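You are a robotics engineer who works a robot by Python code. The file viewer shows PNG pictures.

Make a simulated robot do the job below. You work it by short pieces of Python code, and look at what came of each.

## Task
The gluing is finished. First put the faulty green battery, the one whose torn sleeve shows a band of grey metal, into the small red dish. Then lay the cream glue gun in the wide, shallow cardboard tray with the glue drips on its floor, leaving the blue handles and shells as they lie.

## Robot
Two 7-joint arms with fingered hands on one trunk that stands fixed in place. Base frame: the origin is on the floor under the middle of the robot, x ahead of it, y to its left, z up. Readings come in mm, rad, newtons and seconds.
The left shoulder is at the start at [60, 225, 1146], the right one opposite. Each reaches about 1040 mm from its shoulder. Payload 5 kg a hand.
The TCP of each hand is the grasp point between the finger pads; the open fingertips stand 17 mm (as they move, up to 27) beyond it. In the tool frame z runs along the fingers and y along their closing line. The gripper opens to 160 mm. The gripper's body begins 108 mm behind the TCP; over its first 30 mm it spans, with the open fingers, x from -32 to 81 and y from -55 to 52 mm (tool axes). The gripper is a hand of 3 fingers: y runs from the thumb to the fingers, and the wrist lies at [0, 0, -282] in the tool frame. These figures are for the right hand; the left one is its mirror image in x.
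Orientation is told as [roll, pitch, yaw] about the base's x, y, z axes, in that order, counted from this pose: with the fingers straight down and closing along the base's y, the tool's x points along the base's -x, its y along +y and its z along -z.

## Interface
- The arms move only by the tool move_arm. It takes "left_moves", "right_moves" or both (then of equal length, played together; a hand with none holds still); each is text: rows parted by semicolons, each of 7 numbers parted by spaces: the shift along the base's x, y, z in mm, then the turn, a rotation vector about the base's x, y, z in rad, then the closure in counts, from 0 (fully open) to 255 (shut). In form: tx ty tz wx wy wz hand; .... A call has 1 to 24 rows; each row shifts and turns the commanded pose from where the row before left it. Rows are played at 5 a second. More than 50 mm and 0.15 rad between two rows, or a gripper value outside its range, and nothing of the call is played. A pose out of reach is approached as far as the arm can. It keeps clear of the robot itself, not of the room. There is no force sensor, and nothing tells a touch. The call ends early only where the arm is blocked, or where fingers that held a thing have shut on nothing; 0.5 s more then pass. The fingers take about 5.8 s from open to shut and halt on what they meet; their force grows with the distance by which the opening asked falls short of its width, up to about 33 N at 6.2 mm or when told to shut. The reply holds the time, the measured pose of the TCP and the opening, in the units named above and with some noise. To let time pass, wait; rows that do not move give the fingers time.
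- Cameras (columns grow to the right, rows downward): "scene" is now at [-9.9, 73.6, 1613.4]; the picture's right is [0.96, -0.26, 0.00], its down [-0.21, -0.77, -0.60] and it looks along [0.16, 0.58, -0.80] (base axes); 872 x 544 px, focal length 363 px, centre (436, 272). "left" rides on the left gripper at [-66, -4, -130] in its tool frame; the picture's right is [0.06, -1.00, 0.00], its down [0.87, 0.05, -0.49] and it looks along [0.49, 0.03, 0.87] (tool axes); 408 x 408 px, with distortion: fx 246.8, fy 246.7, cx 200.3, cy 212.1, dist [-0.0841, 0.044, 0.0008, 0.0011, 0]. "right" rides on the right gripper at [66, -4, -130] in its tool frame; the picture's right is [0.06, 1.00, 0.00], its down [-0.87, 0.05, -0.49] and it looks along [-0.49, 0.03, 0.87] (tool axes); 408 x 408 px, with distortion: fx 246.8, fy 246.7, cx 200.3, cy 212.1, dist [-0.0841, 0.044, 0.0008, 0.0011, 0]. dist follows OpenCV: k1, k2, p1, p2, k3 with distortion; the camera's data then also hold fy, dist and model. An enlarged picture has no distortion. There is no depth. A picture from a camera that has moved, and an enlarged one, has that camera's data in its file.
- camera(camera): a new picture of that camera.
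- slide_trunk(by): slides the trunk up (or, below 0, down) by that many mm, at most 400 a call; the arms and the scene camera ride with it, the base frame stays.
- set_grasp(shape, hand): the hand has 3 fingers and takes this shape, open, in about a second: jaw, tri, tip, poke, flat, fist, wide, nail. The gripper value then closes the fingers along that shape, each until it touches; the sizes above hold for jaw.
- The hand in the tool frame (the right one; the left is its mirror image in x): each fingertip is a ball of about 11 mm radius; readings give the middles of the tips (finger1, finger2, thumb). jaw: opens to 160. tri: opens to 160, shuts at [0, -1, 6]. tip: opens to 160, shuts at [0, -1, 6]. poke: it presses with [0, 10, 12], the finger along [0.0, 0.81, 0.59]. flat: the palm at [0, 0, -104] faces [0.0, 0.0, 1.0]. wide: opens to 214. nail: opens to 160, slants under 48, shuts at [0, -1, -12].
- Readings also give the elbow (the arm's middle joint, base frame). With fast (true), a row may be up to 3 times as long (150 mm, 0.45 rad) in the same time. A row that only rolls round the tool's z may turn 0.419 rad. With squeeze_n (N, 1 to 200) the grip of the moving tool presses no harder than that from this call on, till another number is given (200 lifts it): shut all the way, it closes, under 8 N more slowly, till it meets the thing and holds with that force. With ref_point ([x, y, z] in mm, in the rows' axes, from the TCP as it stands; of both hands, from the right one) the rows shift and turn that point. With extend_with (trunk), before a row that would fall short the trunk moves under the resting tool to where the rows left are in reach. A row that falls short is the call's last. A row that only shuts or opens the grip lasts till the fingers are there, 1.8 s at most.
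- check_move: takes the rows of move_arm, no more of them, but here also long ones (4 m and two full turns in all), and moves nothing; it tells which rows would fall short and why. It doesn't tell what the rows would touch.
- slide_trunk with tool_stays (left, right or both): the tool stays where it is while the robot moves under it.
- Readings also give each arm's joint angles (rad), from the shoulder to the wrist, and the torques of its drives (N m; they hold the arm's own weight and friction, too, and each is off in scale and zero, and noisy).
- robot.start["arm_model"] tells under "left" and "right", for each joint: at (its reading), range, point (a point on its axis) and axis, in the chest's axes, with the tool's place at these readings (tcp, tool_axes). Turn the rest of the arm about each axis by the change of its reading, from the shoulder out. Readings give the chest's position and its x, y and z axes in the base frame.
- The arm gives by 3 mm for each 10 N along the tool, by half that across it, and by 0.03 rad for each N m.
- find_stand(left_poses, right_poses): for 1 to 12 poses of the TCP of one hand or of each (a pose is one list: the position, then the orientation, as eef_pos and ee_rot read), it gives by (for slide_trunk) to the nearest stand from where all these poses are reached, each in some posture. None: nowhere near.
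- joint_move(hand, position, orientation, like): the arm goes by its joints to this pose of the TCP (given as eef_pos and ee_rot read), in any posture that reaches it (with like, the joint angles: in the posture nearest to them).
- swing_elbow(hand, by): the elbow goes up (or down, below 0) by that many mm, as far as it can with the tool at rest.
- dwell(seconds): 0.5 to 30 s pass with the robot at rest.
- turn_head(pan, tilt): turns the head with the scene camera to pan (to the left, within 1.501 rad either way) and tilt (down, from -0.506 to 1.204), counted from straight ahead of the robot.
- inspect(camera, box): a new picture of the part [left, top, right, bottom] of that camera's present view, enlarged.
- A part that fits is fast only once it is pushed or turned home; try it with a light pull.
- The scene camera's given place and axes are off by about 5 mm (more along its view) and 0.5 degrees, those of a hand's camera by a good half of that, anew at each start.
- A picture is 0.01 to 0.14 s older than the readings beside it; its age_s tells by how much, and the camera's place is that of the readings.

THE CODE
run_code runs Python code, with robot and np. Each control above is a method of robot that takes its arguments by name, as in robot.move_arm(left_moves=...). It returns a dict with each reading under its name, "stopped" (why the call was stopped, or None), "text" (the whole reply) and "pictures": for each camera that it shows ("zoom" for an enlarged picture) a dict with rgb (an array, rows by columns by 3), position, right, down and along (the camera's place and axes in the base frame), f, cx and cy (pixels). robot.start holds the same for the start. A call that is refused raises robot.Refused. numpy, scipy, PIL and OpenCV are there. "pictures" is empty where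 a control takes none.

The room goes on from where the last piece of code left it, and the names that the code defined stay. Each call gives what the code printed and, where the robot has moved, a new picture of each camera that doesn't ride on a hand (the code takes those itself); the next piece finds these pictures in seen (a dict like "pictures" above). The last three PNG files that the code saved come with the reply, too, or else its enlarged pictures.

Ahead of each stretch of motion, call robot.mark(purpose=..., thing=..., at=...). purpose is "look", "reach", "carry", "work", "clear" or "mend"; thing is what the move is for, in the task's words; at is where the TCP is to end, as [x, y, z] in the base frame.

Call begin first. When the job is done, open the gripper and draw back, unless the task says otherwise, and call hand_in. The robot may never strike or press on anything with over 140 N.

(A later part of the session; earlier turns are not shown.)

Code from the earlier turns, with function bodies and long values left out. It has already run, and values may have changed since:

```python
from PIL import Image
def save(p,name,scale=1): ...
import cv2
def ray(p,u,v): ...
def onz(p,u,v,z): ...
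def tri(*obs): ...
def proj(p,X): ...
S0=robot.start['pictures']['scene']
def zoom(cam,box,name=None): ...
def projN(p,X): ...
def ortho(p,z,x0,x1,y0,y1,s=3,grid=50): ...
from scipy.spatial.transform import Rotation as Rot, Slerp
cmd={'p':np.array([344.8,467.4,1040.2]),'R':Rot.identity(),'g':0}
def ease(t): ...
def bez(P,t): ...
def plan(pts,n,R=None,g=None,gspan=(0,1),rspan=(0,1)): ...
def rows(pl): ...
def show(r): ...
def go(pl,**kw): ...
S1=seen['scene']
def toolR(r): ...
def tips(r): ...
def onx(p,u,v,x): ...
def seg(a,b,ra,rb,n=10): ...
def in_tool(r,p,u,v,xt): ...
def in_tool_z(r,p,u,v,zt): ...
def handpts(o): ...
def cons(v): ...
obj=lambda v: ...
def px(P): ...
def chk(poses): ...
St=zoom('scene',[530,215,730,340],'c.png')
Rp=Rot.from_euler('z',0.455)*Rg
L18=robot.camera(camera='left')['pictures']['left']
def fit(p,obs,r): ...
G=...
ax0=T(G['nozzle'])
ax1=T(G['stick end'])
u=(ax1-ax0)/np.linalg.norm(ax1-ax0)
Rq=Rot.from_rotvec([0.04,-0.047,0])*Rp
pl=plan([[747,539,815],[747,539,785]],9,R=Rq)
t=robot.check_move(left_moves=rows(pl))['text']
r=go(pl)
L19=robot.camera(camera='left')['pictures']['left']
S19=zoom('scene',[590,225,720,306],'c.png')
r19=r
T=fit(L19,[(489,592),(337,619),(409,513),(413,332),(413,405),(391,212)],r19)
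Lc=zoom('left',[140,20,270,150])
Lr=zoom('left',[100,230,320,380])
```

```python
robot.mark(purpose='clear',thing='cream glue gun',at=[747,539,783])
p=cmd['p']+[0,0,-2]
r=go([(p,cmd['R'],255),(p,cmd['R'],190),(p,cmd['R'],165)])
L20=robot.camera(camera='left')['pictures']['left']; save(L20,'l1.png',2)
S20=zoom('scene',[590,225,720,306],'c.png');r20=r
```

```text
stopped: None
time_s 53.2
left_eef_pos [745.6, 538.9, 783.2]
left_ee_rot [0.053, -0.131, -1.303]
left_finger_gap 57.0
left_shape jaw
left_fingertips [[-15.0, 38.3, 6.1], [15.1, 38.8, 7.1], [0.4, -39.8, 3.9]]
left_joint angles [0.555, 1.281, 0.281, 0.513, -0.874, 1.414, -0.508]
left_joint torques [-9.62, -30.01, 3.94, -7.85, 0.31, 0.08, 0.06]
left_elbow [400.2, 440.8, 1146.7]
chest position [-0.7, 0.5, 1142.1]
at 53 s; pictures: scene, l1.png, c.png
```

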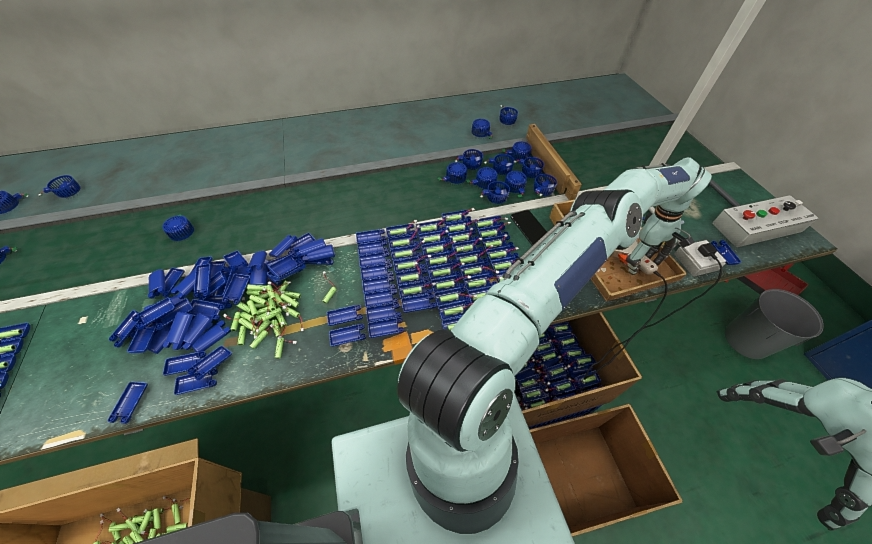

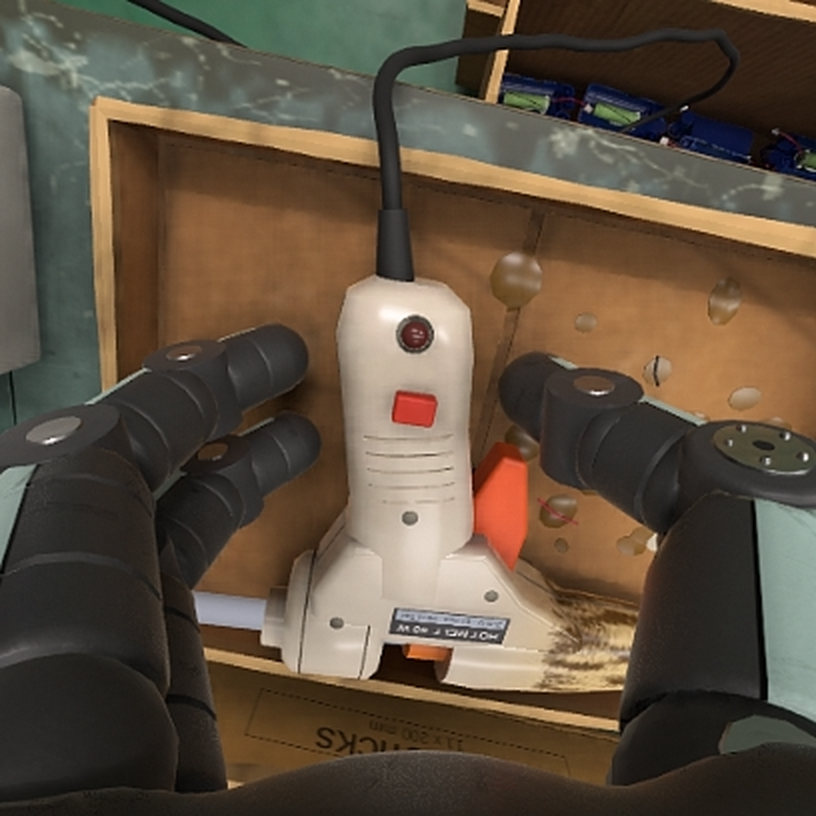

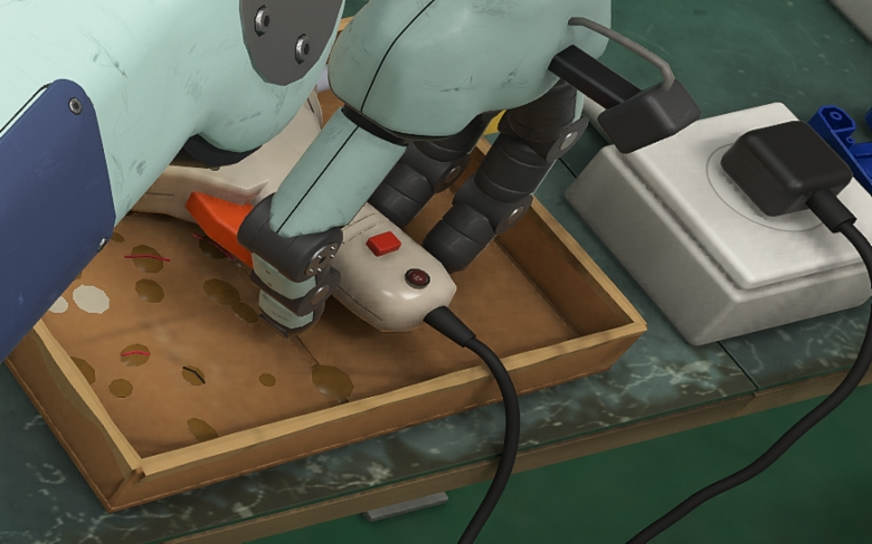

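```python
robot.mark(purpose='clear',thing='cream glue gun',at=[690,510,940])
pl=plan([[744,545,870],[690,510,940]],18,g=0,gspan=(.3,1))
t=robot.check_move(left_moves=rows(pl))['text'];print(t)
assert t.startswith('every')
r=go(pl)
L21=robot.camera(camera='left')['pictures']['left']; save(L21,'l1.png',2)
S21=zoom('scene',[560,205,740,317],'c.png');r21=r
Image.fromarray(ortho(L21,779,420,980,420,720,2,20)).save('a.png')
```

```text
every row is in reach
left fingertips at the last pose, as now bent (base frame): [[730.0, 504.0, 939.0], [724.0, 533.0, 934.0], [652.0, 498.0, 933.0]]
stopped: None
time_s 57.3
left_eef_pos [690.6, 508.8, 941.6]
left_ee_rot [0.053, -0.131, -1.303]
left_finger_gap 117.9
left_shape jaw
left_fingertips [[-15.0, 71.6, 7.4], [15.6, 73.0, 7.0], [0.2, -73.5, 5.4]]
left_joint angles [0.593, 0.824, 0.349, 1.086, -0.867, 1.337, -0.309]
left_joint torques [-7.99, -26.87, 6.72, -8.28, 0.29, 0.12, 0.01]
left_elbow [329.0, 466.8, 1319.8]
chest position [0.2, 0.1, 1145.2]
at 58 s; pictures: scene, l1.png, c.png, a.png
```

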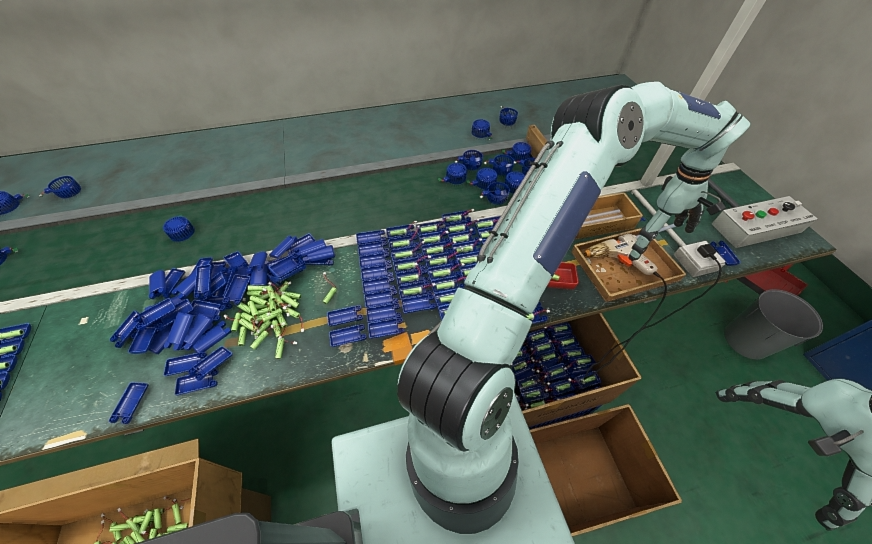

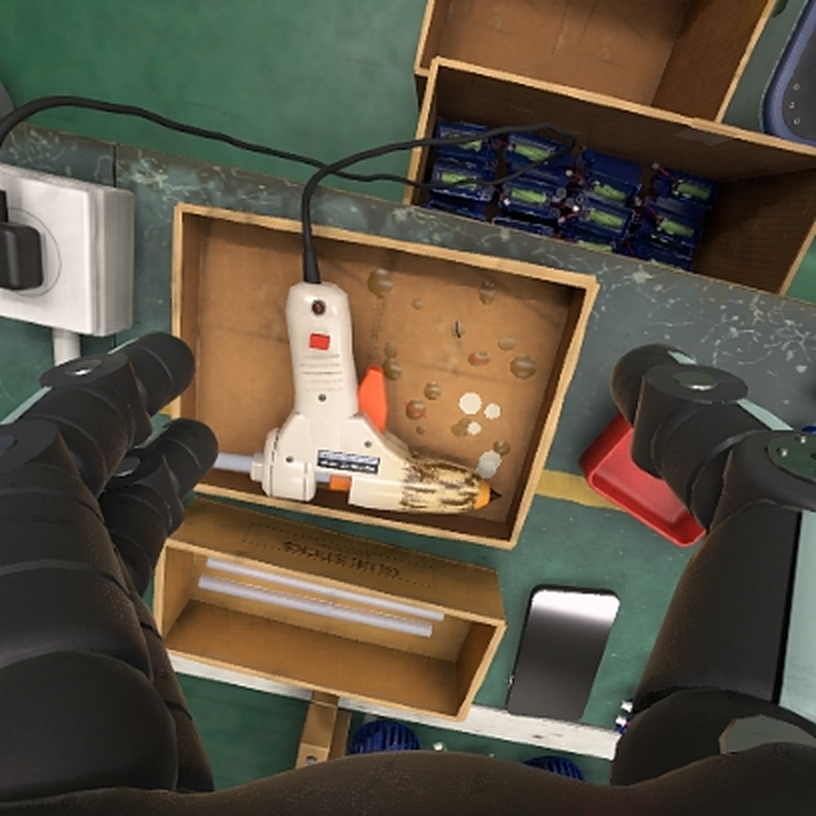

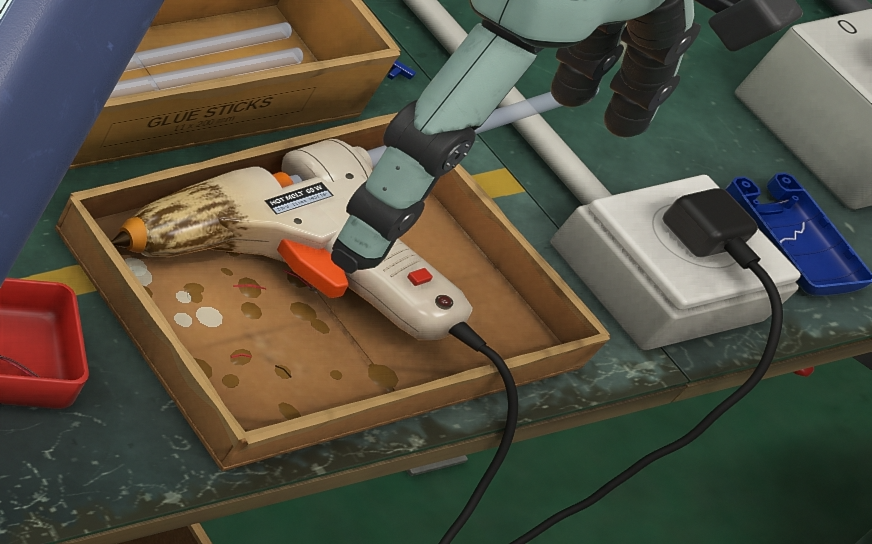

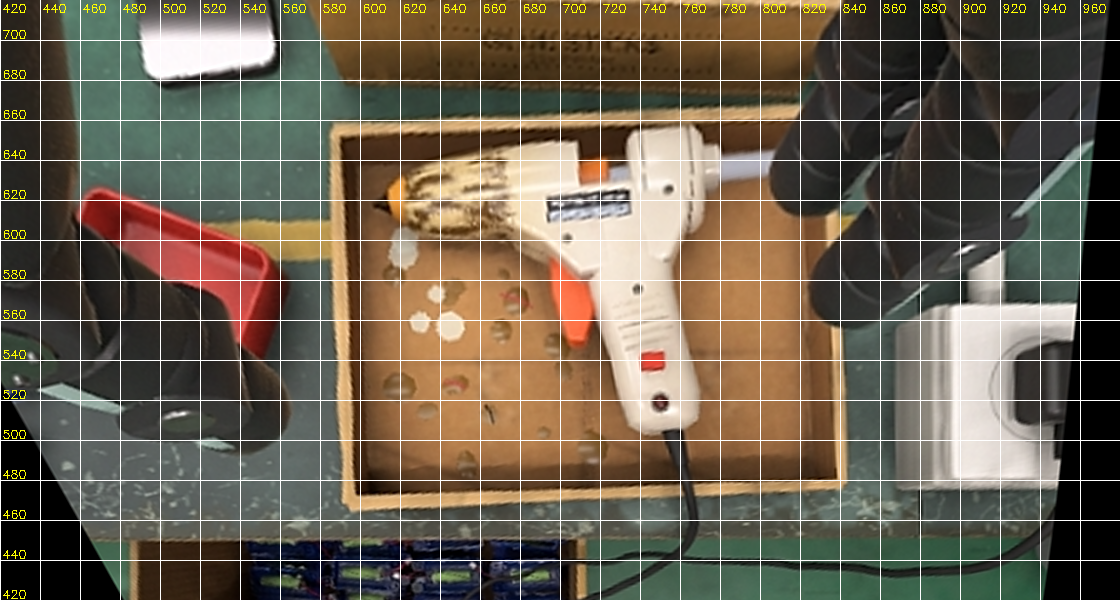

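```python
Sn=robot.camera(camera='scene')['pictures']['scene']
def crop(p,b,s=4): return cv2.resize(p['rgb'][b[1]:b[3],b[0]:b[2]],None,fx=s,fy=s,interpolation=cv2.INTER_CUBIC)
Image.fromarray(np.hstack([crop(S1,[320,205,500,350]),crop(Sn,[320,205,500,350])])).save('a.png')
Image.fromarray(np.hstack([crop(S0,[500,225,750,410],3),crop(Sn,[500,225,750,410],3)])).save('b.png')
S22=zoom('scene',[540,215,700,315],'c.png')
```

```text
at 58 s; pictures: a.png, b.png, c.png
```

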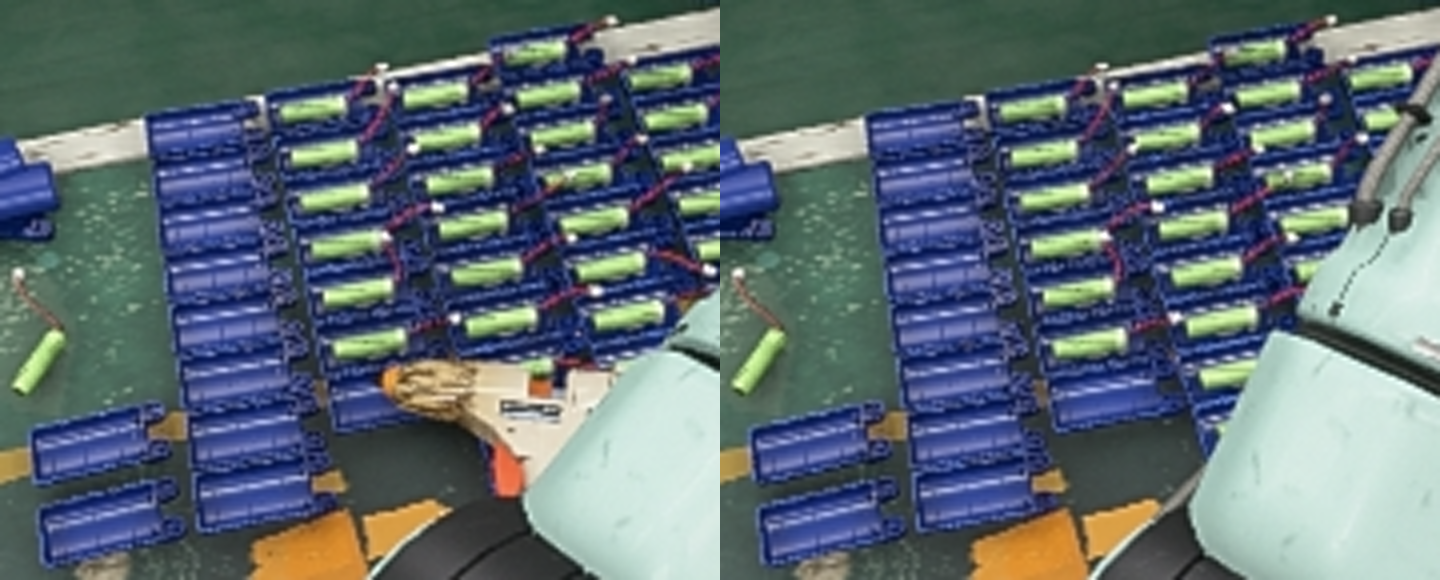

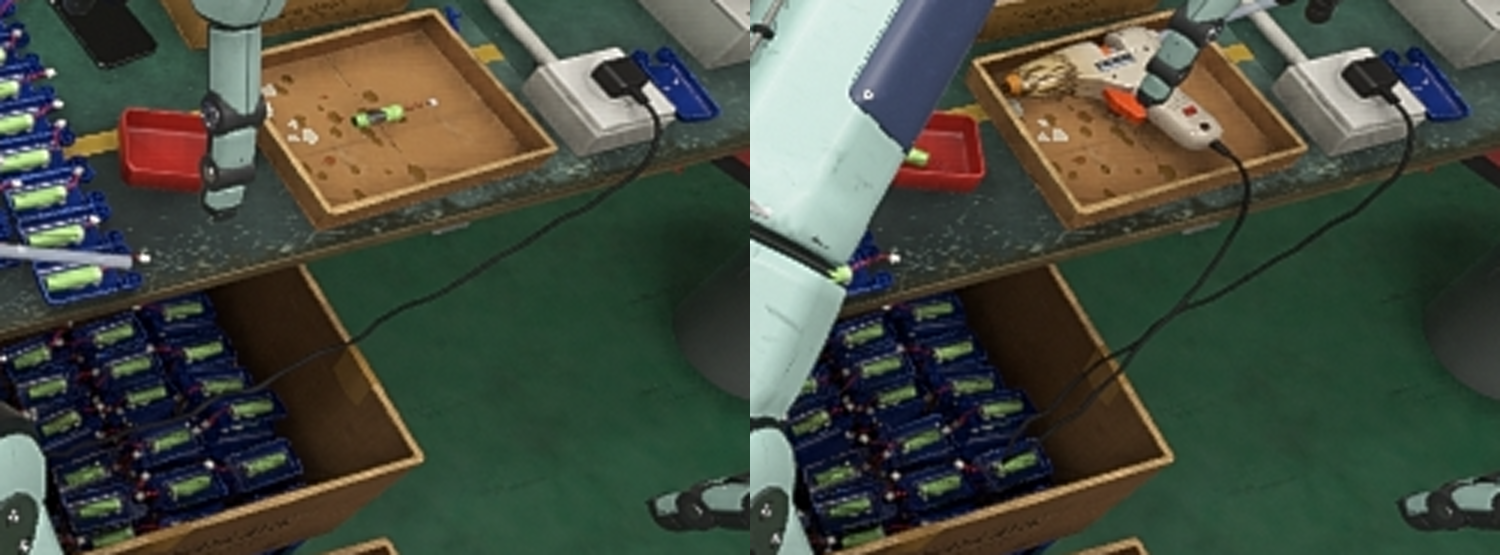

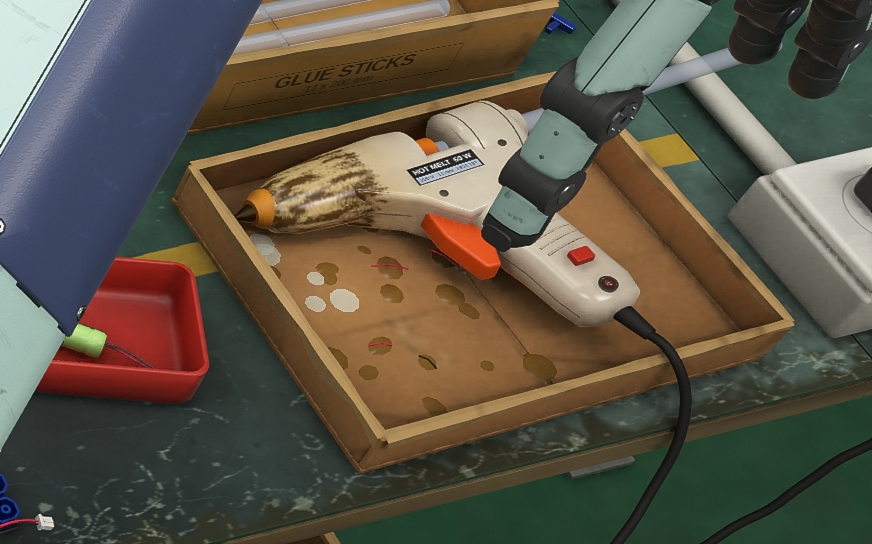

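Request:
hand_in()

```text
Handed in.
```

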